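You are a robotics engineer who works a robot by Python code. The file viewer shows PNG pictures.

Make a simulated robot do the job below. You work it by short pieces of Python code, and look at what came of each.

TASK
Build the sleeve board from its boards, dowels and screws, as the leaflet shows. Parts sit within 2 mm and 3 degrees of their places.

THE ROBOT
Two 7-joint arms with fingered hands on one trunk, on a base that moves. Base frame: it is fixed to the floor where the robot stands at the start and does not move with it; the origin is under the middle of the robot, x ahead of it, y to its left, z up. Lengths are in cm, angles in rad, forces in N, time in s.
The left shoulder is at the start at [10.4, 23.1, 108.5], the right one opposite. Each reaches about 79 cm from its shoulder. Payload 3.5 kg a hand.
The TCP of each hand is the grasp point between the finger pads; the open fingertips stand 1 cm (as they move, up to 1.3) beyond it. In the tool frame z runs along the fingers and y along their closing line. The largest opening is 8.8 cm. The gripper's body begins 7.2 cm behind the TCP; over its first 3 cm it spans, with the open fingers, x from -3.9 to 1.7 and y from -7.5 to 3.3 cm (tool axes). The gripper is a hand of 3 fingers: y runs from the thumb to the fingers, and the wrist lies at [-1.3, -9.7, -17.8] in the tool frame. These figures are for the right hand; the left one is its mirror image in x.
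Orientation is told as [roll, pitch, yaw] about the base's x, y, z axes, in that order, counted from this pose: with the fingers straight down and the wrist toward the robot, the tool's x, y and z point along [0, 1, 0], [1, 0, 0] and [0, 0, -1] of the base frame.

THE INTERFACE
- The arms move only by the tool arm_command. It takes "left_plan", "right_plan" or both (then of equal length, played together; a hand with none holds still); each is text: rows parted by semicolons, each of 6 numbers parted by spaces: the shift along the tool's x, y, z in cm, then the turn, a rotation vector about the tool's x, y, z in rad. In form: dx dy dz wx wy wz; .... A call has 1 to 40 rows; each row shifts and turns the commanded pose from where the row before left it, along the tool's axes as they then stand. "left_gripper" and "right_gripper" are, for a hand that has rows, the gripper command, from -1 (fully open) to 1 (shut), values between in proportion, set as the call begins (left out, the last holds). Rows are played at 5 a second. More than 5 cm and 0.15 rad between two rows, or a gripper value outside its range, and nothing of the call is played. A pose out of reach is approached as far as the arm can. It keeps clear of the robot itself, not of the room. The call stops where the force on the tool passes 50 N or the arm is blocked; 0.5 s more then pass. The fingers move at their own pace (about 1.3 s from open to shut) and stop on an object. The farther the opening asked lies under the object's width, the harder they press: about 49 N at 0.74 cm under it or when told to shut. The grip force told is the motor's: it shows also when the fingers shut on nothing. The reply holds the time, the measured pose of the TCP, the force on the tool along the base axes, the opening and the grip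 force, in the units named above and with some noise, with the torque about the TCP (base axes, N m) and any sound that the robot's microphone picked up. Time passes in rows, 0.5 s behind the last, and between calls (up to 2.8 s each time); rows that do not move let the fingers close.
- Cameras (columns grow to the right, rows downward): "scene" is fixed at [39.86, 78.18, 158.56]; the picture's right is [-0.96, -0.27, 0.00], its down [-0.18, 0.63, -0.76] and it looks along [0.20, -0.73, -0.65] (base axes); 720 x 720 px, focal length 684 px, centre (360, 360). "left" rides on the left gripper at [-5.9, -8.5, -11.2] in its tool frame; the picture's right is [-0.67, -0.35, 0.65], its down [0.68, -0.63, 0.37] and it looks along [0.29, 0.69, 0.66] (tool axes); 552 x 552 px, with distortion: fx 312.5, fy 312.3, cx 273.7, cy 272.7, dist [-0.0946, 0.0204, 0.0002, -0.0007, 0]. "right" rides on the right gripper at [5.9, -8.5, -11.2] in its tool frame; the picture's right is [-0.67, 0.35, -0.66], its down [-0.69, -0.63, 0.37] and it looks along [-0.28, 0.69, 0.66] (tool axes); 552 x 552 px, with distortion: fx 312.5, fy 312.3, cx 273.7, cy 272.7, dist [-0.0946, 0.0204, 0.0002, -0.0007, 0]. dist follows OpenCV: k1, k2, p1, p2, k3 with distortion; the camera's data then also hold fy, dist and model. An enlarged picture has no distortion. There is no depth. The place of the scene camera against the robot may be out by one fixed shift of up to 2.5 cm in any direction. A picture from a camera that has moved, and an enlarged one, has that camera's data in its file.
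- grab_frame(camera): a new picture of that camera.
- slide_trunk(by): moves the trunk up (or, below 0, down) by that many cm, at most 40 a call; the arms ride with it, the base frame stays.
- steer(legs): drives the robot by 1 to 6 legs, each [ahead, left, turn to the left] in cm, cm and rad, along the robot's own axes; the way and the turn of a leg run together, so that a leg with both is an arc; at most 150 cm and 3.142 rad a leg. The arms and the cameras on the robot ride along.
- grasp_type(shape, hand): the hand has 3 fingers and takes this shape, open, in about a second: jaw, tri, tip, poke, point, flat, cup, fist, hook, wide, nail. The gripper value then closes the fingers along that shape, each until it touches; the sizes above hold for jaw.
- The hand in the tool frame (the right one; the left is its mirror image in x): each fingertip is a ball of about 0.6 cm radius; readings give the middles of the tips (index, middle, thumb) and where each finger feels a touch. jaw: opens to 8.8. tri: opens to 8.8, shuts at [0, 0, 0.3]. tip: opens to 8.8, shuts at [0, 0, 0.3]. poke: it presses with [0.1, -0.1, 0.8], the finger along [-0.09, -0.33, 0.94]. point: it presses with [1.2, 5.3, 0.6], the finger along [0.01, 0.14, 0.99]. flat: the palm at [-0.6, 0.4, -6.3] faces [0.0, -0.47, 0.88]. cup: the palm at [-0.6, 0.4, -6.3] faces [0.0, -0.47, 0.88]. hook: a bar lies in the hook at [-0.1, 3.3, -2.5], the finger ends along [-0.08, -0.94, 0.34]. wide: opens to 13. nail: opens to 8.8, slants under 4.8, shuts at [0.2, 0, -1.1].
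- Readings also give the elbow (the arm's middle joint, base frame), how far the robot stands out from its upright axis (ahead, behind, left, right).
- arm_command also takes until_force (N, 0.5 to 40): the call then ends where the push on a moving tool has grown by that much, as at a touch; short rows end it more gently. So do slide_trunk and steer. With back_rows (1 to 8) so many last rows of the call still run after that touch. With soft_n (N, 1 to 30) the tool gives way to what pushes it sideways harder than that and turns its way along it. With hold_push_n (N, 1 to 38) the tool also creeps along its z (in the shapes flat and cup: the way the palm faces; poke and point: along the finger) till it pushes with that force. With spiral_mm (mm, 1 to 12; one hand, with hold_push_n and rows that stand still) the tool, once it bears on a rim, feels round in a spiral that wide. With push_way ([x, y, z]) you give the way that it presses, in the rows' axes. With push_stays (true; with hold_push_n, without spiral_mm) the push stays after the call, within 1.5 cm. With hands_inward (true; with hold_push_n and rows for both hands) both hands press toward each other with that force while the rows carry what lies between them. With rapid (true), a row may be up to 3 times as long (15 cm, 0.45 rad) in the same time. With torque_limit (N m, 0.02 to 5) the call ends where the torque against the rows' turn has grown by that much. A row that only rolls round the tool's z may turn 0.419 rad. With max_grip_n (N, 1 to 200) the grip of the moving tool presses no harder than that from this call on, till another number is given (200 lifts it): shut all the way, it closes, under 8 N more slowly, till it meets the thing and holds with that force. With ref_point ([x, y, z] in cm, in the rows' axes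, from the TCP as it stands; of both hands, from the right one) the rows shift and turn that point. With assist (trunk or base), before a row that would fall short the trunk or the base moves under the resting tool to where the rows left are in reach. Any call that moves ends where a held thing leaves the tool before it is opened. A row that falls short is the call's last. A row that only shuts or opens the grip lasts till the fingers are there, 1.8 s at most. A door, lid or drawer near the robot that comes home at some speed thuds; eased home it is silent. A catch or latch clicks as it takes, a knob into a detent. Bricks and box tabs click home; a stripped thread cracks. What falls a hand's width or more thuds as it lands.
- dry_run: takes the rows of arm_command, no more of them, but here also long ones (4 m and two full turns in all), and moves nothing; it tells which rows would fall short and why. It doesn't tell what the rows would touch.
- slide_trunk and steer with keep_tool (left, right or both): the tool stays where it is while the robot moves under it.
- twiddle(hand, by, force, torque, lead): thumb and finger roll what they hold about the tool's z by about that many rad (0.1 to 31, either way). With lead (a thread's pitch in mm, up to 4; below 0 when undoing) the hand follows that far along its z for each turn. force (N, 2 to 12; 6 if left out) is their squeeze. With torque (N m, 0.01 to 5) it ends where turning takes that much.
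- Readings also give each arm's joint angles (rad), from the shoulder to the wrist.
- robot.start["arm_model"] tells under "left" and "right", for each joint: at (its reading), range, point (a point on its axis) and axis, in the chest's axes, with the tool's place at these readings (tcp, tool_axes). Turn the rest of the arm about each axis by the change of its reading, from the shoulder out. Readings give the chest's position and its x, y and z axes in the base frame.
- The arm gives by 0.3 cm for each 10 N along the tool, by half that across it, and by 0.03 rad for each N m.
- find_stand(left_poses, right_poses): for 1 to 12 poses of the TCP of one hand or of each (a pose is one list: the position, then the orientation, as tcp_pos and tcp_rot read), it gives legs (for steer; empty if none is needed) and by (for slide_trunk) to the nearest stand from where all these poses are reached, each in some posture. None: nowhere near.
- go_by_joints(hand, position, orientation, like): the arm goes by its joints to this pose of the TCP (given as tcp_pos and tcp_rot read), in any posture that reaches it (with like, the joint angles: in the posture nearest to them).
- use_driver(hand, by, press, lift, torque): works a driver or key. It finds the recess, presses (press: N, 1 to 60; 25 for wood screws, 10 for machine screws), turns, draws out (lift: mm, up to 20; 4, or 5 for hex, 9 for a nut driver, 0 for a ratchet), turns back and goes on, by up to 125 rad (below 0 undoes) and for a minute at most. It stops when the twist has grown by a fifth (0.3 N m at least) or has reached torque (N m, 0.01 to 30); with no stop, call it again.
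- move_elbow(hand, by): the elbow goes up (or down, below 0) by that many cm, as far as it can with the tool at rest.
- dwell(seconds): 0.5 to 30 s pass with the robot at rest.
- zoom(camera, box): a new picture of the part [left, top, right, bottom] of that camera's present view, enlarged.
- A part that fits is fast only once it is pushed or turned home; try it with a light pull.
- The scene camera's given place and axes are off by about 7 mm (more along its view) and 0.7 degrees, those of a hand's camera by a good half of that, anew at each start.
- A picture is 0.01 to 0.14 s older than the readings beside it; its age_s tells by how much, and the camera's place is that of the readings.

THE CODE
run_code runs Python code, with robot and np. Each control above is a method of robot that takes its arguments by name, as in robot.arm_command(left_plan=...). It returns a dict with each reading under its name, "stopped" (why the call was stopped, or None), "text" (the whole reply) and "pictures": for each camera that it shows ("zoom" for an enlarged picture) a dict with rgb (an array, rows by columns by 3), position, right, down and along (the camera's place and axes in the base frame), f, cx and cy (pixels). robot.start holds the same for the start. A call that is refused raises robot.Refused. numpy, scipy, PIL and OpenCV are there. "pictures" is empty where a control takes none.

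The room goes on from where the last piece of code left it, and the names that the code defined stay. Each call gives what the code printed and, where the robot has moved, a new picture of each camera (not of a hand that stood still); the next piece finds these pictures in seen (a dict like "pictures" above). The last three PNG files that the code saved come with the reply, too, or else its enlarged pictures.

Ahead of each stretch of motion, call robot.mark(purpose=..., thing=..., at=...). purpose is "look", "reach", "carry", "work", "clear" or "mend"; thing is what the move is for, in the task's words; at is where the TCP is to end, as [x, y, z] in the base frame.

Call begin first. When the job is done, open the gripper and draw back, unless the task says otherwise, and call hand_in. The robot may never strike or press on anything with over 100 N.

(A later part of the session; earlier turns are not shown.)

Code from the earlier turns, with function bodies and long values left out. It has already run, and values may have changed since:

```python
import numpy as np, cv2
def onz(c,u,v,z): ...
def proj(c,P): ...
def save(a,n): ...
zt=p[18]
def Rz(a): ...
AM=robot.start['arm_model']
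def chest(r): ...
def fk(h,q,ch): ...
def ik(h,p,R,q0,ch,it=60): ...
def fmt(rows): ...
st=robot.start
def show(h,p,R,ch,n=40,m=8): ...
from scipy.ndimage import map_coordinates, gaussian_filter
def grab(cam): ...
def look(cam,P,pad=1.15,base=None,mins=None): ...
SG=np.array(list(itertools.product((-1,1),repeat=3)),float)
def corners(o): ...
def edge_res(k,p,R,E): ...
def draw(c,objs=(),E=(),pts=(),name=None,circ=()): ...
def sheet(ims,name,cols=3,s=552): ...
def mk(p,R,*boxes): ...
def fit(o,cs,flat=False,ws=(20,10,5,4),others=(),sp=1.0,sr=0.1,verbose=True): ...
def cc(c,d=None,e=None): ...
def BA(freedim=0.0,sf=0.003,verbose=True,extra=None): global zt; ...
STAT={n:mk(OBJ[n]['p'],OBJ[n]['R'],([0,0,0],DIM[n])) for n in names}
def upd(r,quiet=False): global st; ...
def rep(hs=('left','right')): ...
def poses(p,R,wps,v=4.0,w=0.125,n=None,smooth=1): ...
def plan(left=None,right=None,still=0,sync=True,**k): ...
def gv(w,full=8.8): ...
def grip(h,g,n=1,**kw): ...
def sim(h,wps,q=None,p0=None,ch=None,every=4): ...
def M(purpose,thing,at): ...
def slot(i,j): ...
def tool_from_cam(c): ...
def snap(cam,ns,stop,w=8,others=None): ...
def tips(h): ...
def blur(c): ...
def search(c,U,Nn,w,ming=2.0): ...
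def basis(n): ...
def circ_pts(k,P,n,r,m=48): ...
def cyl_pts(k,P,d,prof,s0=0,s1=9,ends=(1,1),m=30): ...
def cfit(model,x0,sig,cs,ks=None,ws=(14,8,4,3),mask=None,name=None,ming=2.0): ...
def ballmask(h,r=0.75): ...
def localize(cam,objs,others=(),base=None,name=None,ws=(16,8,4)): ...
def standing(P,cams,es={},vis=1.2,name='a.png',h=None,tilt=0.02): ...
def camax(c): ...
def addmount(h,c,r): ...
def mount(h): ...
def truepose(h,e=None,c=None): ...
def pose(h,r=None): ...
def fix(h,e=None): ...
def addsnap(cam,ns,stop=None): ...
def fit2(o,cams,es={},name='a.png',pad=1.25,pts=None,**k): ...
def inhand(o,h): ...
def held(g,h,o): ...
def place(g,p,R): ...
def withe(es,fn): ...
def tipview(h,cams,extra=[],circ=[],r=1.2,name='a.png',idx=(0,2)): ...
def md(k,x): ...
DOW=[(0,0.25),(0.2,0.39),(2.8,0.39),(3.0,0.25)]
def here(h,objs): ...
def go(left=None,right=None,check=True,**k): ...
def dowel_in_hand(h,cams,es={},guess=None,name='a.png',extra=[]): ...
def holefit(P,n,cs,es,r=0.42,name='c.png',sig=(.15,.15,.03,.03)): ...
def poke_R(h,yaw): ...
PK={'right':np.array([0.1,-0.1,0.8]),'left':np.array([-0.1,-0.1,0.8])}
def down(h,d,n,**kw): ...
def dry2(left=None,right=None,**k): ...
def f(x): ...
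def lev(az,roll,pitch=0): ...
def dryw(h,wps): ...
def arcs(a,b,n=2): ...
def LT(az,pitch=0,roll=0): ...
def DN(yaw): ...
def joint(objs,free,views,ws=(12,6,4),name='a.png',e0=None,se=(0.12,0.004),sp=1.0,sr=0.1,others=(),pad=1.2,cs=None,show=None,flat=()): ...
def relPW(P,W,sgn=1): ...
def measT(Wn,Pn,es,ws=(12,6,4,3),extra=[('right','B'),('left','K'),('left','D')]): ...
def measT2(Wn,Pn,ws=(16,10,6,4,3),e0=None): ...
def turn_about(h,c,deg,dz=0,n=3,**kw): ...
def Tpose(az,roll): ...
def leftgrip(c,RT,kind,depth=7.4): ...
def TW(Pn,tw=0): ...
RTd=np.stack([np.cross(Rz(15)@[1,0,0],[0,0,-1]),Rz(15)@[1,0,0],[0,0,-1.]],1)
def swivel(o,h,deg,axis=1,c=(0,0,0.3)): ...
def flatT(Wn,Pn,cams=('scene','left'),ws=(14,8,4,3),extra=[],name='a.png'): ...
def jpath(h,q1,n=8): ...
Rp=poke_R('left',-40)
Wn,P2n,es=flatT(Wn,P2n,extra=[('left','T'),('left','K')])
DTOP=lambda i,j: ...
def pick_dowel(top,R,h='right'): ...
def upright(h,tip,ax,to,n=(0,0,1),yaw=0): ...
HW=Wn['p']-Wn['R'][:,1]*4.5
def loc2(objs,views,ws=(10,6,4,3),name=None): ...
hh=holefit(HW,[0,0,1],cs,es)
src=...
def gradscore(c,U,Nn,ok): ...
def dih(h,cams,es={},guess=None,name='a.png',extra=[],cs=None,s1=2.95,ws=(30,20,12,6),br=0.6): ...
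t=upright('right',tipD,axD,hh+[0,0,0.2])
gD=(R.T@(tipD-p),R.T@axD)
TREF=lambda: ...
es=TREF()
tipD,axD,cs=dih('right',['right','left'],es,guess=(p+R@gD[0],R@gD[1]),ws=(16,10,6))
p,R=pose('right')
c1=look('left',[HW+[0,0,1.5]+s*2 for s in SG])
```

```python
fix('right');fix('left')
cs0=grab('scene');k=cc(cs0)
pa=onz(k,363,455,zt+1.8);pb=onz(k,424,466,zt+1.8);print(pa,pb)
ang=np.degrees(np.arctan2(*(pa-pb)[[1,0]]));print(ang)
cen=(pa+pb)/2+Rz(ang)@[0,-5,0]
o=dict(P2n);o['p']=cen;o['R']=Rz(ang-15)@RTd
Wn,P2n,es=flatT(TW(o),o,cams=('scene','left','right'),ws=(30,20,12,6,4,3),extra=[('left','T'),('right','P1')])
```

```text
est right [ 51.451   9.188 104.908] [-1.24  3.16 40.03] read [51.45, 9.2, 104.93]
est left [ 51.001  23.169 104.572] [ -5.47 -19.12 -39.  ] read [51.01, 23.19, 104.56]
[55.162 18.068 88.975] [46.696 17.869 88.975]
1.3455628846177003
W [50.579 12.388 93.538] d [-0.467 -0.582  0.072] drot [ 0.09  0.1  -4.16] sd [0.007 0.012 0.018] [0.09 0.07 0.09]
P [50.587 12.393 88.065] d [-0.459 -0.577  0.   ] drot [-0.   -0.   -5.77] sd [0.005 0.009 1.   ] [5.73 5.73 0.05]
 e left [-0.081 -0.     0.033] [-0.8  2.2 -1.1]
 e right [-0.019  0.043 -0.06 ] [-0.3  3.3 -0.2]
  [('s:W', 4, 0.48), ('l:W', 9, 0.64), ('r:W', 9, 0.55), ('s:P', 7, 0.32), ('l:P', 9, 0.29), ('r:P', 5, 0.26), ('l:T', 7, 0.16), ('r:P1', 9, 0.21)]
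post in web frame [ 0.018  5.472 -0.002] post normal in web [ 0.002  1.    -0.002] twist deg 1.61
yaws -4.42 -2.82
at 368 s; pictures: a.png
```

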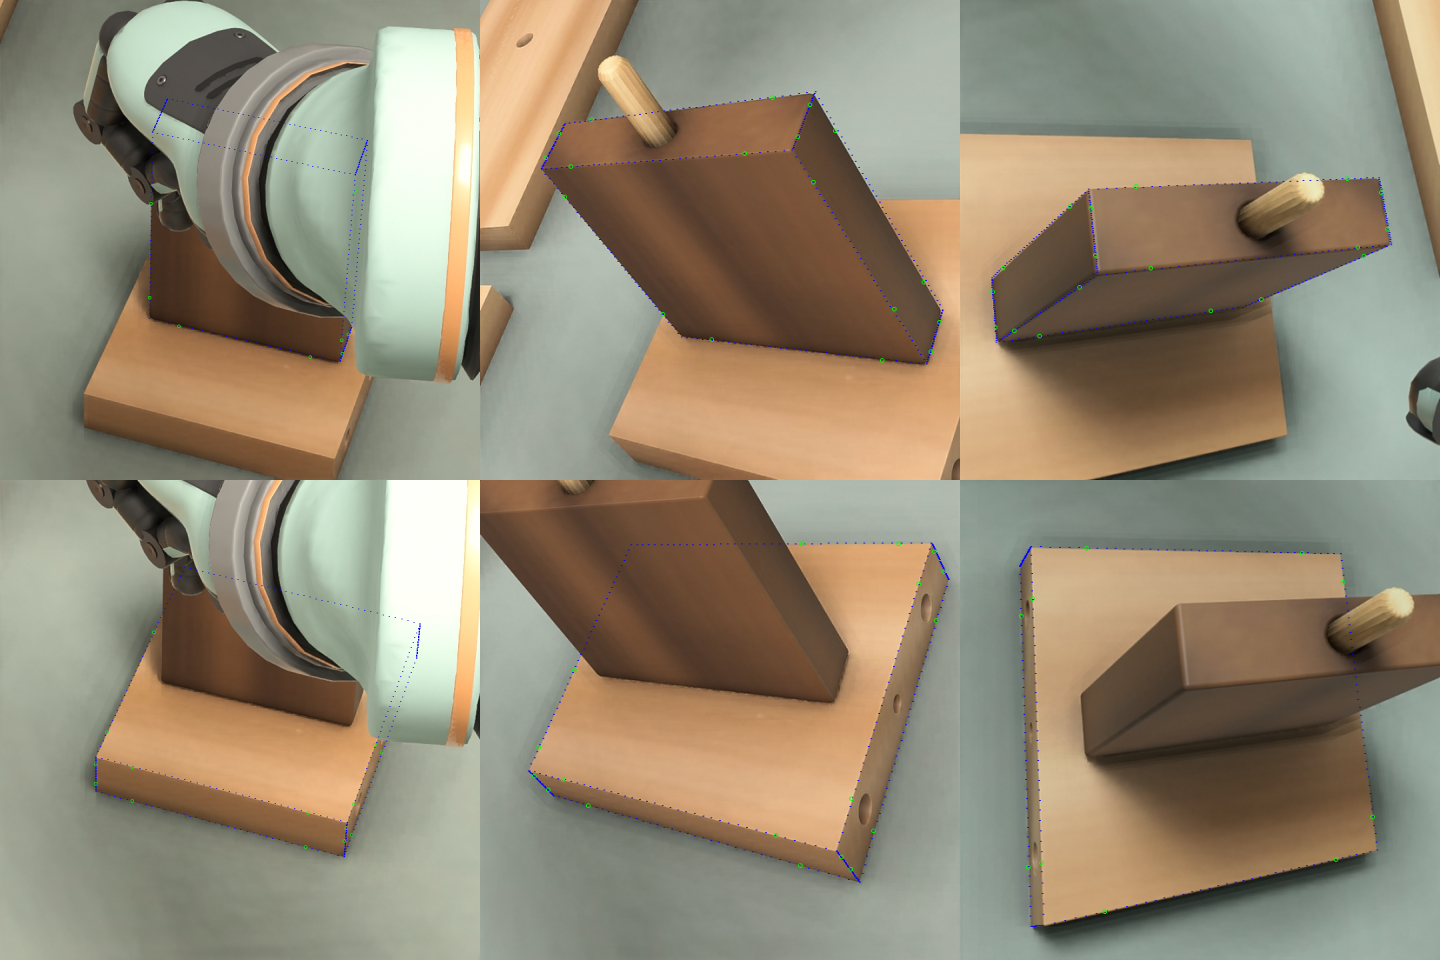

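```python
HW=Wn['p']-Wn['R'][:,1]*4.5
x=standing(HW+[0,0,2.7],['left','right'],es,vis=2.4,name='b.png');dt=x[:3].copy();print('protrusion',dt[2]-HW[2])
fix('left',es['left'])
tp=dt-Rp@PK['left'];M('reach','dowel (to press it home)',tp)
Rpr=poke_R('right',55)
r=go(right=[([49,1,104.5],Rpr)],left=[(tp+[0,5,3],Rp),(tp+[0,0,1.6],Rp,2.5),(tp+[0,0,0.8],Rp,1)],max_grip_n=200)
es=loc2({'W':Wn,'P':P2n,'B':STAT['B'],'T':STAT['T'],'P1':STAT['P1']},[('left','W'),('left','P'),('left','T'),('right','W'),('right','P'),('right','B')])
fix('left',es['left']);print('ball',tips('left')[0],'dowel',dt)
withe(es,lambda:tipview('left',['right','left'],extra=[dt],idx=(0,),circ=[(dt,[0,0,1],0.28)]))
```

```text
dowel top [ 50.611  12.411 100.784  -0.005  -0.002] [(49, 74), (40, 74)]
protrusion 2.7461603028780672
est left [ 51.042  23.165 104.593] [ -5.55 -19.   -39.03] read [51.01, 23.19, 104.56]
rows 7
t 370.3 stopped: None
  left [50.49, 12.47, 102.15] [ -5.5 -19.1 -39. ] F [-0.3, 0.5, 1.0] M [-0.03, -0.01, 0.01] w 0.0 gf 0.0 elb [25.38, 39.8, 96.85] q [ 1.18  0.82 -0.24  1.85  1.65 -1.61  0.71]
  right [48.91, 1.06, 104.47] [  5.4 -19.5  54.2] F [0.7, 1.0, -0.3] M [0.03, 0.01, 0.02] w 2.42 gf 0.1 elb [28.99, -36.8, 109.44] q [ 1.69  0.92 -0.94  1.7   1.8  -1.04  0.56]
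  | left joints allow a turn about the tool's z of: [1.571, -1.571]
  | right joints allow a turn about the tool's z of: [2.443, -1.571]
 e left [ 0.041 -0.12  -0.001] [-1.2 -1.4  2.3]
 e right [0.031 0.144 0.034] [ 1.6  1.1 -0.4]
  [('l:W', 9, 0.49), ('l:P', 7, 0.27), ('l:T', 5, 0.18), ('r:W', 9, 0.83), ('r:P', 9, 0.34), ('r:B', 7, 0.13)]
est left [ 50.469  12.463 102.201] [ -5.31 -19.02 -38.99] read [50.49, 12.47, 102.15]
ball [ 50.507  12.309 101.956] dowel [ 50.611  12.411 100.784]
at 370 s; pictures: scene, right, left, b.png, a.png
```

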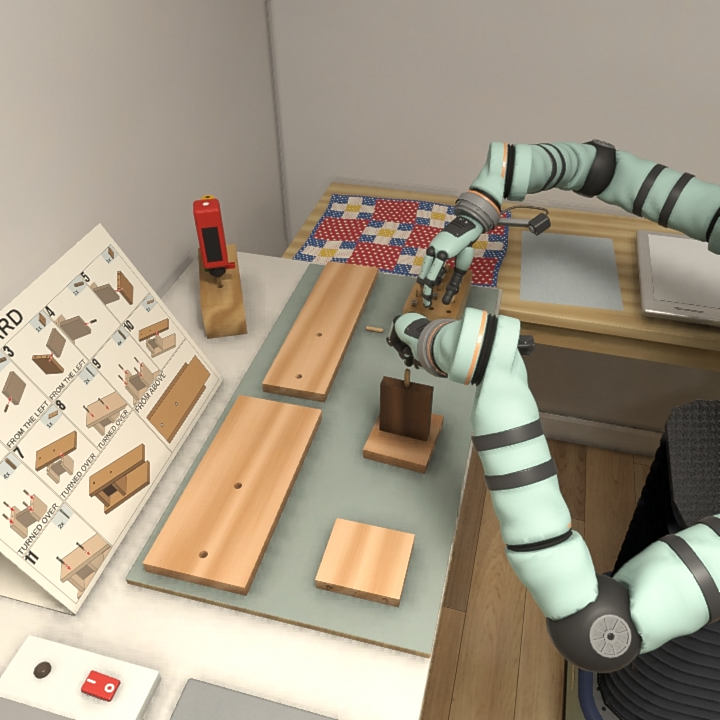

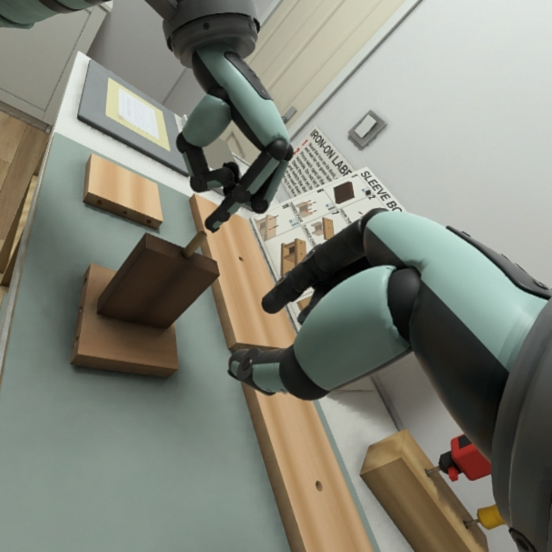

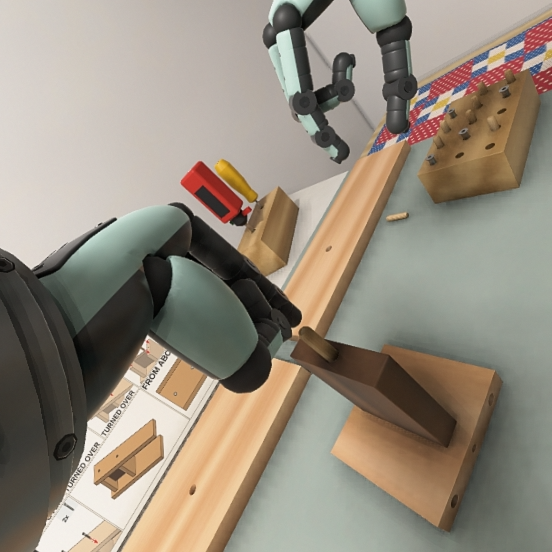

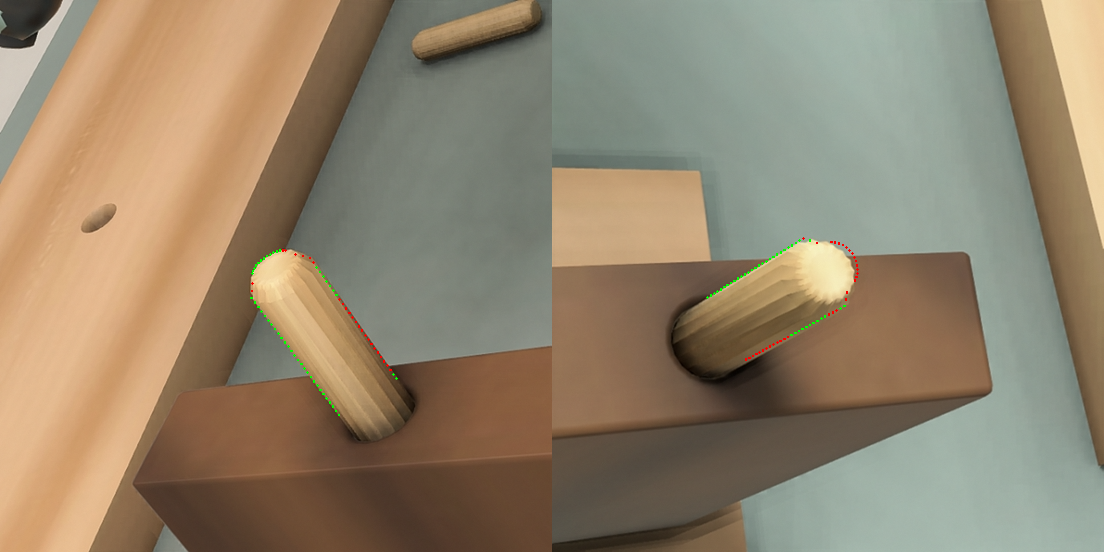

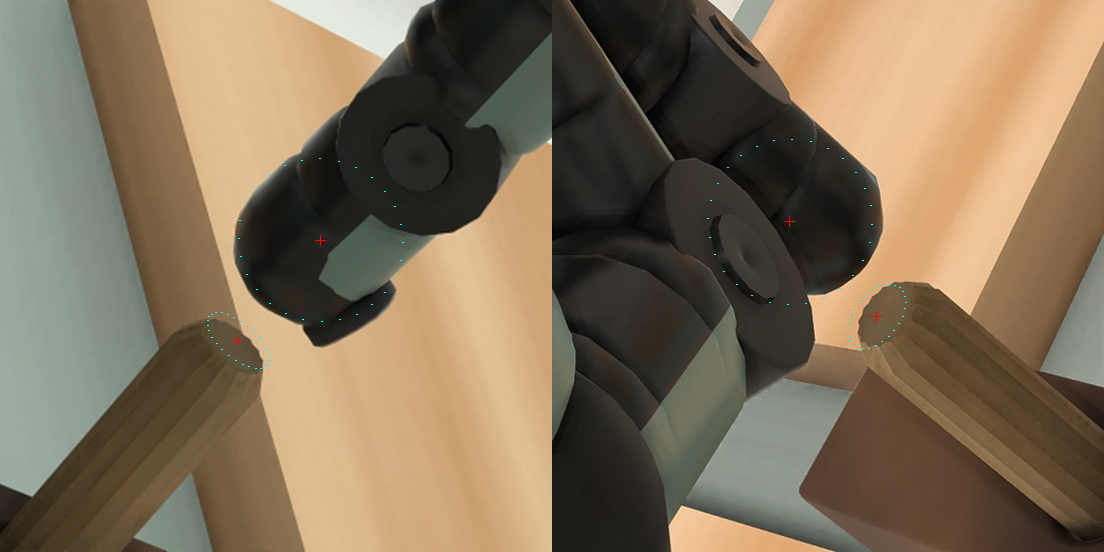

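```python
src='''
def ballfit(h,cams,es,idx=0,name='a.png',r=0.6,down=None,extra=[]):
    b0=tips(h)[idx];dn=np.array([0,0,-1.]) if down is None else down
    cs=[look(c,[b0+s*1.1 for s in SG]+list(extra),mins=50) for c in cams];ks=[cc(c,None,es.get(c['cam'])) for c in cs]
    def md(k,x):
        n=b0-k['position'];n/=np.linalg.norm(n);a=dn-n*(dn@n);a/=np.linalg.norm(a);b=np.cross(n,a);t=np.linspace(-1.5,1.5,40)[:,None]
        X=x[:3]+r*(np.cos(t)*a+np.sin(t)*b);U=proj(k,X);T=np.gradient(U,axis=0);T/=np.linalg.norm(T,axis=1)[:,None];return X,U,np.stack([-T[:,1],T[:,0]],1)
    x,info,ims=cfit(md,b0,[.15]*3,cs,ks,ws=(20,12,6,4),name=name);p,R=pose(h);print('ball',x,'model',b0,info,'in tool',R.T@(x-p));return x
'''
open('lib11.py','w').write(src);exec(src)
x=standing(dt,['left','right'],es,vis=2.4,name='b.png',h='left');dt=x[:3].copy()
b=ballfit('left',['right','left','scene'],es);print('offset',b-dt)
```

```text
dowel top [ 50.564  12.357 100.769  -0.001  -0.   ] [(40, 74), (66, 74)]
ball [ 50.482  12.26  101.925] model [ 50.507  12.309 101.956] [(24, 40), (6, 40), (22, 40)] in tool [-0.12   0.04   0.318]
offset [-0.082 -0.097  1.156]
at 370 s; pictures: b.png, a.png
```

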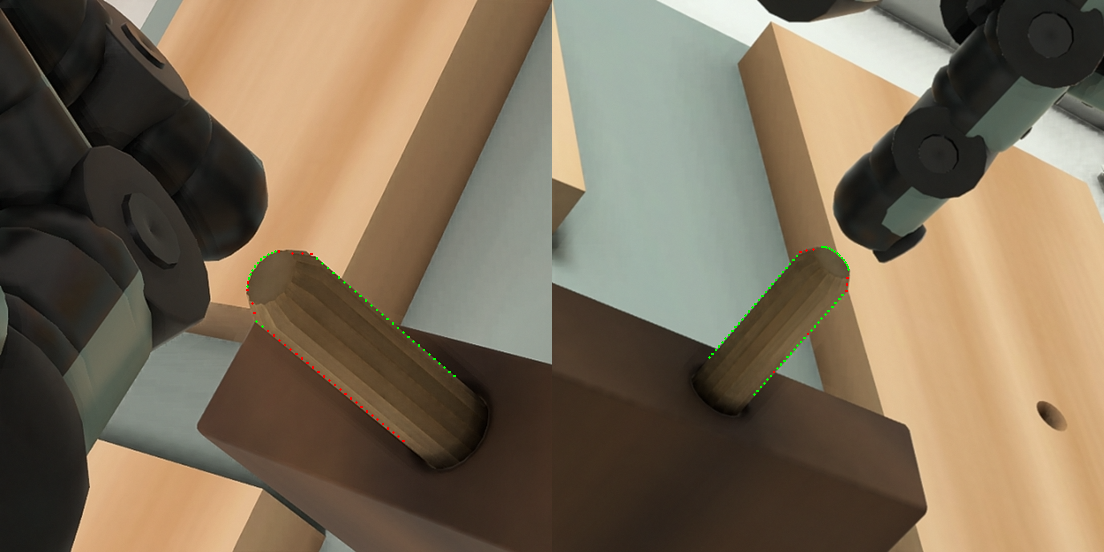

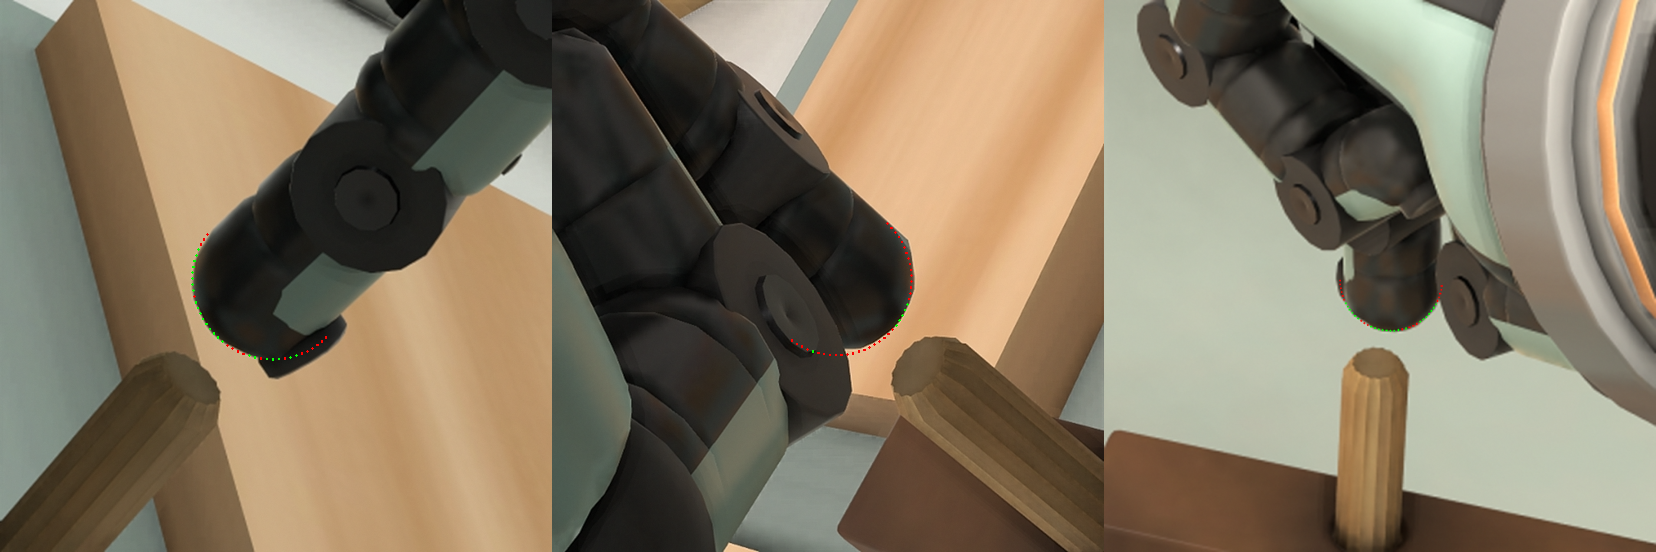

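```python
def press(h,off,gap,depth,F=40,step=0.25):
    p,R=pose(h);rows=[np.r_[R.T@np.array([-off[0],-off[1],-min(0.25,gap*0.5)]),0,0,0]]
    n=int(np.ceil((depth+gap-min(0.25,gap*0.5))/step));rows+=[np.r_[R.T@np.array([0,0,-step]),0,0,0]]*n
    r=upd(robot.arm_command(**{h+'_plan':fmt(rows)},until_force=F),True);rep((h,));print(st[h+'_fingertips'][0]);return r
M('work','dowel (press it home)',pose('left')[0]-[0,0,2.3])
r=press('left',b-dt,0.55,4.2)
es=loc2({'W':Wn,'P':P2n,'B':STAT['B'],'T':STAT['T']},[('left','W'),('left','P'),('left','T'),('right','W'),('right','P'),('right','B')])
x=standing(HW+[0,0,1.1],['scene','left','right'],es,vis=1.0,name='b.png',h='left');print('protrusion',x[2]-(zt+10.8))
```

```text
t 374.8 stopped: stopped in row 19 (left hand): the force on the tool changed by as much as was asked; the commanded pose now lies on the row's line, as far along as the tool got
  left [50.66, 12.63, 99.67] [ -5.8 -19.8 -39. ] F [0.7, 0.4, 5.0] M [-0.02, -0.04, 0.04] w 0.0 gf 0.1 elb [24.41, 40.11, 94.8] q [ 1.1   0.81 -0.23  1.86  1.6  -1.54  0.66]
  | left_touch: [[-0.19, -0.16, 0.68], -, -]
  | left joints allow a turn about the tool's z of: [1.745, -1.571]
  | stopped in row 19 (left hand): the force on the tool changed by as much as was asked; the commanded pose now lies on the row's line, as far along as the tool got
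[-0.22, 0.07, 0.2]
 e left [ 0.127 -0.217  0.114] [-4.4 -2.5  3. ]
 e right [0.172 0.067 0.249] [ 0.7 -2.1 -2.3]
  [('l:W', 6, 1.1), ('l:P', 7, 2.35), ('l:T', 4, 0.1), ('r:W', 9, 0.71), ('r:P', 7, 2.38), ('r:B', 5, 0.64)]
dowel top [50.561 12.345 99.137 -0.001  0.001] [(4, 74), (30, 74), (40, 74)]
protrusion 1.162181425923393
at 378 s; pictures: scene, left, b.png
```

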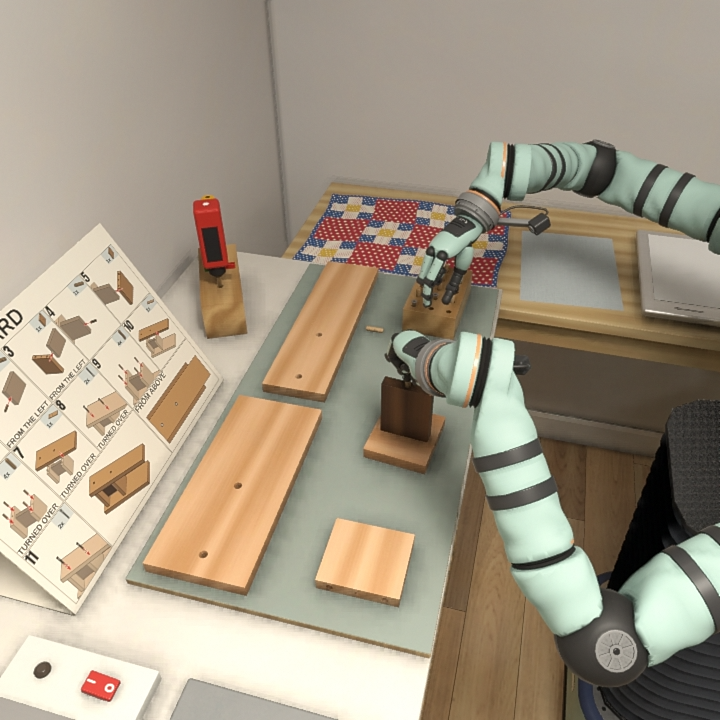

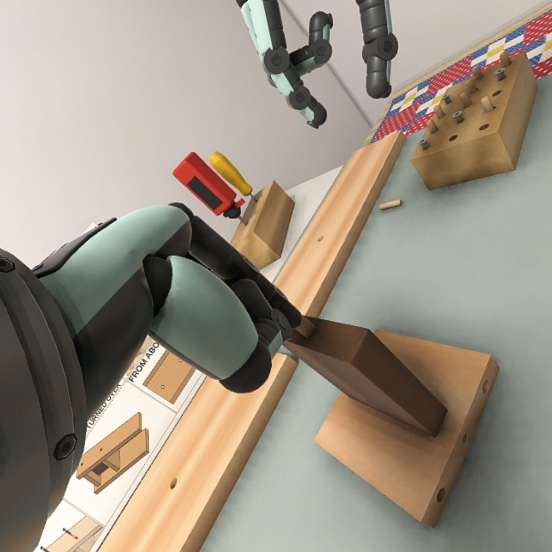

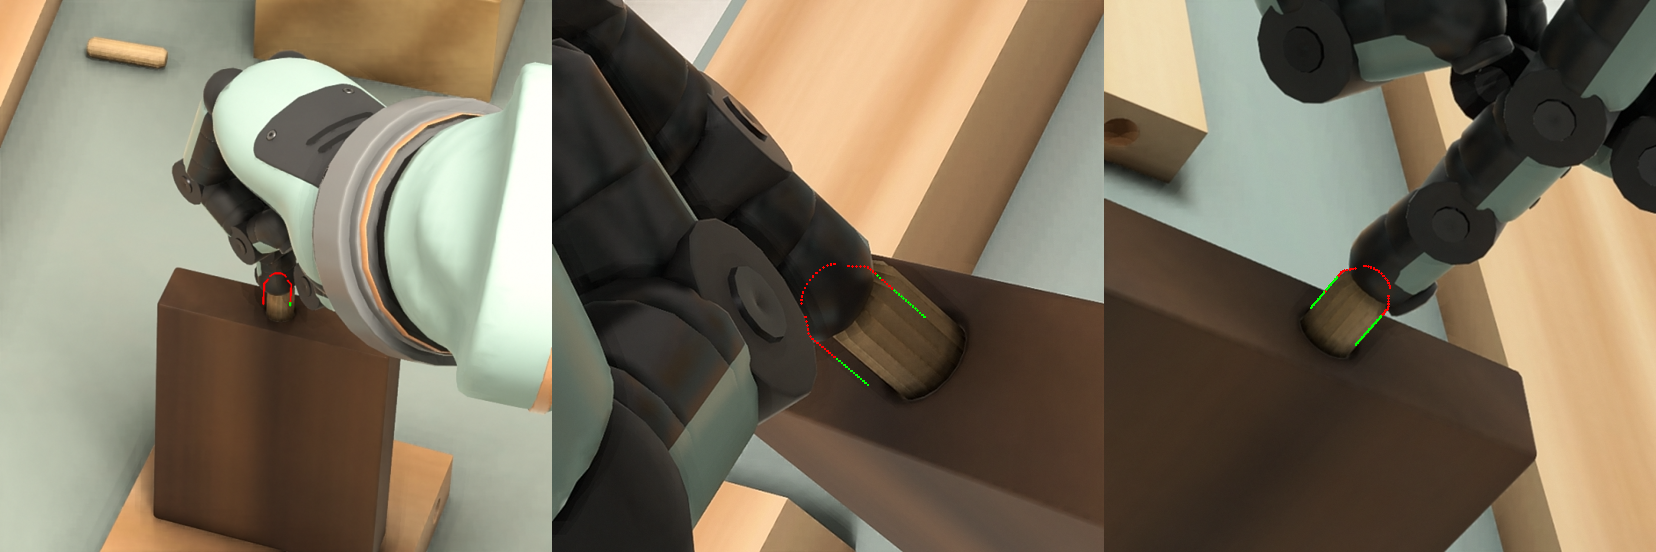

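```python
pl,Rl=pose('left');P1=STAT['P1']
def arcyaw(p0,p1,a0,a1,n=3): return [(np.array(p0)+(np.array(p1)-np.array(p0))*(i+1)/n,DN(a0+(a1-a0)*(i+1)/n)) for i in range(n)]
for name_,yend,yy,az in (('B',-143,30,-60),('A',37,30,-60),('B',-143,27,-60),('B',-143,30,-50)):
    c0=[50.65,33.48,zt+1.35];c1=[43.15,yy,zt+1.35];d=np.array([np.cos(np.radians(az)),np.sin(np.radians(az)),0]);G=np.array([39.2,yy+0.85,zt+0.9])
    w=[(pl+[0,1,3],Rl),([50.65,33.48,zt+8],DN(-89.5)),(c0,DN(-89.5))]+arcyaw(c0,c1,-89.5,yend)+[(np.array(c1)+[0,0,5],DN(yend)),(G-5.5*d+[0,0,5.5],LT(az,30)),(G-5*d+[0,0,1],LT(az,4)),(G,LT(az)),(G+[0,0,5],LT(az)),([48,15.5,102],LT(-95)),([48,15.5,99],LT(-95))]
    print(name_,yy,az,dryw('left',w)[:200])
    if yy==30 and az==-60: sim('left',w,every=7)
show('left',G,LT(-60),chest(st),n=80,m=14)
```

```text
B 30 -60 left hand would fall short: row 5, 6, 7, 8 (row 5: joint 5 at its end (1 is at the shoulder); short by 0.5 cm and 0.052 rad; another posture of the arm reaches the last pose; with assist the robot loo
0 [ 50.7  14.4 102.4] q [ 1.16  0.86 -0.22  1.8   1.72 -1.59  0.61] elb [25. 41. 97.] wr [ 41.  26. 116.] err 0.000
7 [50.7 32.9 95.4] q [ 1.29  0.99 -0.31  1.04  2.57 -2.36 -0.32] elb [ 25.  42. 102.] wr [ 52.  43. 113.] err 0.000
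14 [45.5 31.1 88.5] q [ 1.33  1.15 -0.89  1.17  2.83 -2.21 -1.  ] elb [ 24.  44. 101.] wr [ 52.  40. 106.] err 0.074
21 [41.7 31.2 93.5] q [ 1.58  1.41 -1.2   1.58  2.83 -2.09 -1.57] elb [ 20.  48. 108.] wr [ 45.  35. 112.] err 0.096
28 [38.7 33.8 93.6] q [ 1.56  1.75 -1.24  1.95  2.54 -1.69 -2.58] elb [ 10.  52. 114.] wr [ 36.  38. 113.] err 0.000
35 [36.6 35.4 91.2] q [ 0.31  0.92  0.52  2.01  2.37 -2.27 -2.97] elb [ 6. 48. 88.] wr [ 28.  47. 106.] err 0.000
42 [44.  22.4 98. ] q [ 0.82  0.63  0.33  1.78  2.51 -2.48 -2.88] elb [19. 39. 87.] wr [ 39.  40. 108.] err 0.000
45 [48.  15.5 99. ] q [ 1.08  0.54  0.16  1.44  2.61 -2.64 -2.97] elb [26. 34. 91.] wr [ 48.  33. 109.] err 0.000
A 30 -60 every row is in reach
0 [ 50.7  14.4 102.4] q [ 1.16  0.86 -0.22  1.8   1.72 -1.59  0.61] elb [25. 41. 97.] wr [ 41.  26. 116.] err 0.000
7 [50.7 32.8 95.4] q [ 1.29  0.99 -0.31  1.04  2.56 -2.35 -0.32] elb [ 25.  43. 102.] wr [ 52.  43. 113.] err 0.000
14 [48.5 32.5 88.5] q [ 0.86  1.02 -0.1   1.55  2.01 -1.81  0.01] elb [18. 46. 95.] wr [ 44.  41. 106.] err 0.000
21 [45.6 31.1 88.5] q [ 0.74  1.16 -0.21  2.01  1.5  -1.73  1.16] elb [15. 49. 96.] wr [ 36.  33. 106.] err 0.000
28 [43.2 30.  93.4] q [ 1.14  1.26 -0.59  2.13  1.85 -2.41  2.44] elb [ 19.  48. 103.] wr [ 35.  25. 111.] err 0.000
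35 [39.8 32.8 93.6] q [ 0.96  1.53 -0.43  2.03  2.17 -2.05  2.81] elb [ 13.  52. 107.] wr [ 35.  34. 113.] err 0.000
42 [36.5 35.6 93.6] q [ 0.45  2.14 -0.41  2.01  2.64 -1.05  2.51] elb [  4.  50. 121.] wr [ 30.  44. 111.] err 0.000
49 [40.5 28.5 94.4] q [ 2.48  1.91 -2.54  2.03  2.83 -0.74  2.01] elb [  5.  52. 115.] wr [ 31.  44. 105.] err 0.046
54 [48.  15.5 99. ] q [ 1.37  1.21 -0.91  1.46  2.81 -1.53  2.4 ] elb [ 23.  46. 106.] wr [ 48.  33. 109.] err 0.000
B 27 -60 left hand would fall short: row 5, 6, 7, 8 (row 5: joint 5 at its end (1 is at the shoulder); short by 0.3 cm and 0.017 rad; another posture of the arm reaches the last pose; with assist the robot loo
B 30 -50 left hand would fall short: row 5, 6, 7, 8 (row 5: joint 5 at its end (1 is at the shoulder); short by 0.5 cm and 0.052 rad; another posture of the arm reaches the last pose; with assist the robot loo
left [39.2   30.85  88.075] n 55 wrist [29.205 45.615 97.763]
    [ 0.49  0.36  0.7   1.99  2.38 -2.67 -2.87] elbow [10. 35. 79.] marg 0.13
    [ 0.26  0.75  0.43  1.98  2.14 -1.85  2.95] elbow [ 4. 45. 84.] marg 0.05
    [ 0.03  1.47  0.04  1.96  2.4  -0.91  2.37] elbow [  2.  54. 102.] marg 0.46
    [ 0.15  1.76 -0.28  1.97  2.8  -0.66  1.94] elbow [  4.  54. 110.] marg 0.06
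    [ 2.01  0.24  2.33  2.   -0.17 -2.63  1.39] elbow [ 32.  20. 111.] marg 0.23
    [-0.72  2.07  0.39  1.91 -2.83 -0.61  1.37] elbow [  8.  51. 116.] marg 0.03
    [ 2.19  0.45  2.52  1.99 -0.72 -2.1   0.95] elbow [ 31.  25. 117.] marg 0.05
    [ 2.2   0.47  2.54  1.99 -0.77 -2.06  0.92] elbow [ 30.  25. 118.] marg 0.03
    [-0.55  2.54 -0.13  1.92 -1.87 -0.95  0.8 ] elbow [ 15.  43. 123.] marg 0.03
    [ 0.38  0.53  0.57  1.99 -2.56  2.25 -1.61] elbow [ 7. 40. 80.] marg 0.31
    [ 0.21  0.84  0.37  1.98 -2.04  1.71 -1.3 ] elbow [ 3. 47. 86.] marg 0.54
    [ 0.11  1.12  0.23  1.97 -1.7   1.33 -1.2 ] elbow [ 2. 51. 92.] marg 0.54
    [1.96 0.19 2.27 2.   0.67 2.83 2.2 ] elbow [ 32.  19. 109.] marg 0.03
    [1.96 0.19 2.27 2.   0.67 2.83 2.2 ] elbow [ 32.  19. 109.] marg 0.03
    [1.99 0.22 2.3  2.   0.75 2.71 2.29] elbow [ 32.  20. 110.] marg 0.15
    [ 1.87  1.87 -2.17  2.01 -0.33  0.59 -1.88] elbow [  7.  52. 114.] marg 0.4
    [ 2.2   1.84 -2.54  1.99 -0.25  0.58 -1.95] elbow [  7.  52. 115.] marg 0.03
    [-0.67  2.09  0.32  1.91  0.05  0.61 -2.13] elbow [  8.  51. 117.] marg 0.48
    [-0.53  2.4  -0.05  1.92  0.62  0.81 -2.68] elbow [ 13.  46. 121.] marg 0.17
at 378 s; pictures: scene
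```

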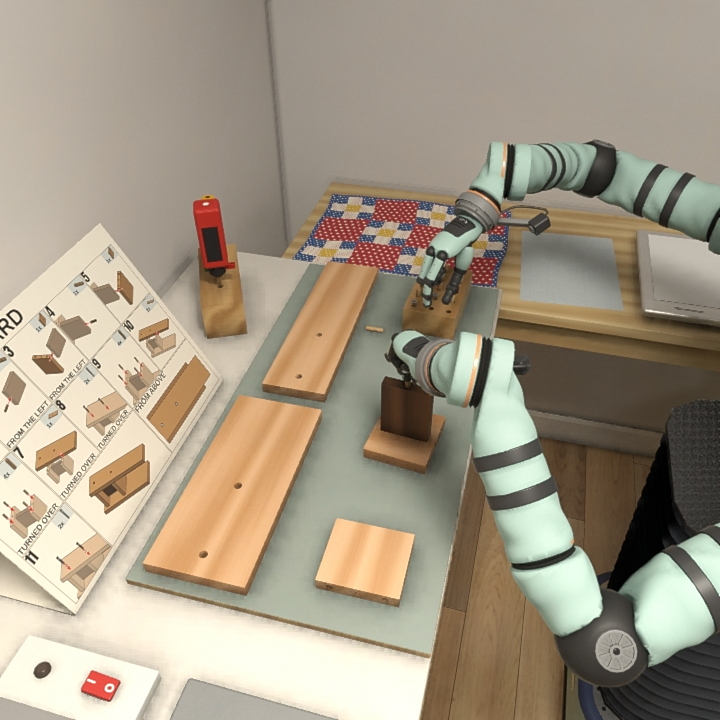

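```python
src='''
def pathq(h,q,wps,ch,p0=None):
    rg=np.array(AM[h]['range']);PS=poses(*(p0 or fk(h,q,ch)[:2]),wps,smooth=0,v=5,w=0.25);Q=[];err=0;mg=9;elb=999;sing=9
    for p,R in PS:
        q,e,pts=ik(h,p,R,q,ch,it=25);Q.append(q);err=max(err,e);mg=min(mg,np.minimum(q-rg[:,0],rg[:,1]-q).min());elb=min(elb,pts[3][2]);sing=min(sing,abs(q[5]))
        if err>0.02: break
    return np.array(Q),err,mg,elb,sing
def bestq(h,wps,ch=None,n=60,m=5,seed=0):
    ch=ch or chest(st);rg=np.array(AM[h]['range']);g=np.random.default_rng(seed);out=[];seen=[]
    for i in range(n):
        q,e,_=ik(h,np.array(wps[0][0],float),wps[0][1],rg[:,0]+(rg[:,1]-rg[:,0])*g.uniform(.1,.9,7),ch)
        if e>1e-3 or any(np.abs(q-s).max()<0.2 for s in seen): continue
        seen.append(q);Q,err,mg,elb,sing=pathq(h,q,wps[1:],ch) if len(wps)>1 else (q[None],0,0,0,0)
        if err<0.005: out.append((mg,q,Q[-1],elb,sing))
    out.sort(key=lambda o:-o[0])
    for o in out[:m]: print('  marg %.2f'%o[0],o[1].round(2),'->',o[2].round(2),'elbmin %.0f sing %.2f'%(o[3],o[4]))
    if not out: print('  none')
    return out
'''
open('lib12.py','w').write(src);exec(src)
def p1path(y0,yend,yy,az,fin=-95):
    c0=[50.65,33.48,zt+1.35];c1=[43.15,yy,zt+1.35];d=np.array([np.cos(np.radians(az)),np.sin(np.radians(az)),0]);G=np.array([39.2,yy+0.85,zt+0.9])
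    return [([50.65,33.48,zt+8],DN(y0)),(c0,DN(y0))]+arcyaw(c0,c1,y0,yend)+[(np.array(c1)+[0,0,5],DN(yend)),(G-5.5*d+[0,0,5.5],LT(az,30)),(G-5*d+[0,0,1],LT(az,4)),(G,LT(az)),(G+[0,0,5],LT(az)),([48,15.5,102],LT(fin)),([48,15.5,99],LT(fin))]
for y0,yend in ((90.4,37),(-89.5,-143),(-89.5,37)):
    for yy,az in ((27,-60),(27,-50)):
        print(y0,yend,yy,az);bestq('left',p1path(y0,yend,yy,az),m=3)
```

```text
90.4 37 27 -60
  marg 0.35 [ 2.21  1.07 -2.04  1.44 -2.22  2.03 -1.57] -> [ 2.06  1.26 -2.01  1.47 -0.47  1.26 -2.  ] elbmin 114 sing 0.48
  marg 0.16 [ 1.95  1.12 -1.62  1.45 -2.65  2.37 -1.8 ] -> [ 1.6   1.28 -1.29  1.47 -0.95  1.39 -1.73] elbmin 110 sing 0.50
  marg 0.03 [ 1.69 -0.25  1.2   1.44 -1.04 -1.96  1.4 ] -> [ 2.26  0.07  2.35  1.46 -0.24 -2.76  1.83] elbmin 85 sing 1.82
90.4 37 27 -50
  marg 0.23 [ 2.21  1.07 -2.04  1.44 -2.22  2.03 -1.57] -> [ 2.1   1.25 -2.07  1.47 -0.43  1.26 -2.03] elbmin 114 sing 0.24
  marg 0.16 [ 1.95  1.12 -1.62  1.45 -2.65  2.37 -1.8 ] -> [ 1.67  1.29 -1.4   1.47 -0.88  1.36 -1.76] elbmin 111 sing 0.25
  marg 0.03 [ 1.69 -0.25  1.2   1.44 -1.04 -1.96  1.4 ] -> [ 2.25  0.06  2.33  1.46 -0.19 -2.8   1.87] elbmin 86 sing 1.81
-89.5 -143 27 -60
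  marg 0.39 [ 1.48  1.18 -0.88  1.02 -1.72  2.01  1.15] -> [ 1.52  1.27 -1.16  1.47 -1.04  1.43 -1.69] elbmin 104 sing 0.51
  marg 0.38 [ 1.62  1.24 -1.2   1.02 -1.45  1.87  1.15] -> [ 1.7   1.3  -1.44  1.47 -0.85  1.35 -1.78] elbmin 107 sing 0.50
  marg 0.33 [ 1.36  1.09 -0.56  1.01 -2.04  2.2   1.1 ] -> [ 1.37  1.21 -0.92  1.46 -1.22  1.53 -1.64] elbmin 101 sing 0.52
-89.5 -143 27 -50
  marg 0.26 [ 1.36  1.09 -0.56  1.01 -2.04  2.2   1.1 ] -> [ 1.43  1.24 -1.02  1.46 -1.14  1.48 -1.66] elbmin 101 sing 0.26
  marg 0.25 [ 1.48  1.18 -0.88  1.02 -1.72  2.01  1.15] -> [ 1.58  1.28 -1.25  1.47 -0.98  1.4  -1.72] elbmin 104 sing 0.26
  marg 0.25 [ 1.62  1.24 -1.2   1.02 -1.45  1.87  1.15] -> [ 1.76  1.3  -1.53  1.47 -0.79  1.33 -1.81] elbmin 107 sing 0.26
-89.5 37 27 -60
  marg 0.03 [ 2.01  0.31  1.97  1.02  0.54  2.83 -0.47] -> [2.24 0.06 2.32 1.46 0.45 2.83 2.5 ] elbmin 86 sing 2.26
-89.5 37 27 -50
  marg 0.03 [ 2.01  0.31  1.97  1.02  0.54  2.83 -0.47] -> [2.25 0.07 2.33 1.46 0.48 2.8  2.53] elbmin 86 sing 2.26
  marg 0.03 [ 2.22  0.48  2.48  1.01 -1.07 -2.19 -1.57] -> [ 2.35  0.18  2.53  1.45 -0.69 -2.4   1.53] elbmin 116 sing 0.75
  marg 0.03 [ 2.01  0.31  1.98  1.02 -0.07 -2.83 -1.08] -> [ 2.35  0.18  2.53  1.45 -0.69 -2.4   1.53] elbmin 102 sing 0.75
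at 378 s; pictures: none, as the robot has not moved
```

```python
pl,Rl=pose('left');M('clear','dowel',pl+[0,6,5])
r=go(left=[(pl+[0,0.2,2],Rl,2),(pl+[0,6,5],Rl)],quiet=True)
qL,e_,_=ik('left',np.array([50.65,33.48,zt+9]),DN(-89.5),[1.48,1.18,-0.88,1.02,-1.72,2.01,1.15],chest(st));print(qL);jpath('left',qL)
fix('left');fix('right')
Wn,P2n,es=flatT(Wn,P2n,cams=('scene','left','right'),ws=(20,12,6,4,3),extra=[('left','T'),('right','B')])
HW=Wn['p']-Wn['R'][:,1]*4.5
x=standing(HW+[0,0,1.05],['left','right'],es,vis=1.0,name='b.png',h='left');print('protrusion',x[2]-HW[2])
```

```text
[ 1.5    1.187 -0.886  1.013 -1.724  2.033  1.15 ]
0.00 tcp [ 50.4  18.7 104.8] cam [ 38.1  22.5 113. ] wr [ 41.  30. 118.] elb [24. 43. 99.]
0.14 tcp [ 59.4  21.  110.2] cam [ 44.7  21.6 114.1] wr [ 43.  31. 117.] elb [ 24.  43. 100.]
0.29 tcp [ 64.2  23.6 117.2] cam [ 49.1  22.5 115.1] wr [ 46.  32. 117.] elb [ 24.  43. 102.]
0.43 tcp [ 64.2  23.  122. ] cam [ 50.9  23.7 114.6] wr [ 48.  33. 116.] elb [ 24.  44. 103.]
0.57 tcp [ 61.9  19.7 120.5] cam [ 51.   25.6 111.6] wr [ 49.  35. 115.] elb [ 24.  44. 104.]
0.71 tcp [ 59.3  18.9 112.2] cam [ 50.   30.  107.6] wr [ 51.  37. 114.] elb [ 24.  44. 106.]
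0.86 tcp [ 56.   24.1 102.1] cam [ 47.7  36.4 105.7] wr [ 51.  40. 114.] elb [ 24.  44. 107.]
1.00 tcp [50.6 33.5 96.2] cam [ 44.7  41.9 107.4] wr [ 52.  43. 114.] elb [ 24.  44. 108.]
est left [ 50.686  18.622 104.447] [ -5.42 -19.3  -39.09] read [50.6, 18.61, 104.42]
est right [ 48.965   1.053 104.526] [  5.38 -19.41  54.19] read [49.06, 1.11, 104.5]
W [50.45  12.408 93.493] d [-0.137  0.015  0.027] drot [-0.02  0.08 -5.03] sd [0.005 0.009 0.01 ] [0.08 0.06 0.11]
P [50.454 12.39  88.065] d [-0.134 -0.003 -0.   ] drot [-0.   -0.   -1.55] sd [0.004 0.008 1.   ] [5.73 5.73 0.05]
 e left [-0.015 -0.047 -0.047] [1.  2.4 0.4]
 e right [0.032 0.021 0.09 ] [-0.2  0.5  0.4]
  [('s:W', 7, 0.3), ('l:W', 9, 0.36), ('r:W', 9, 0.36), ('s:P', 9, 0.35), ('l:P', 9, 0.2), ('r:P', 9, 0.15), ('l:T', 6, 0.17), ('r:B', 7, 0.11)]
post in web frame [ 0.014  5.427 -0.015] post normal in web [0.001 1.    0.   ] twist deg -1.87
yaws -5.97 -7.84
dowel top [50.477 12.389 99.1   -0.01   0.009] [(61, 74), (67, 74)]
protrusion 1.1070830099260291
at 379 s; pictures: scene, left, a.png, b.png
```

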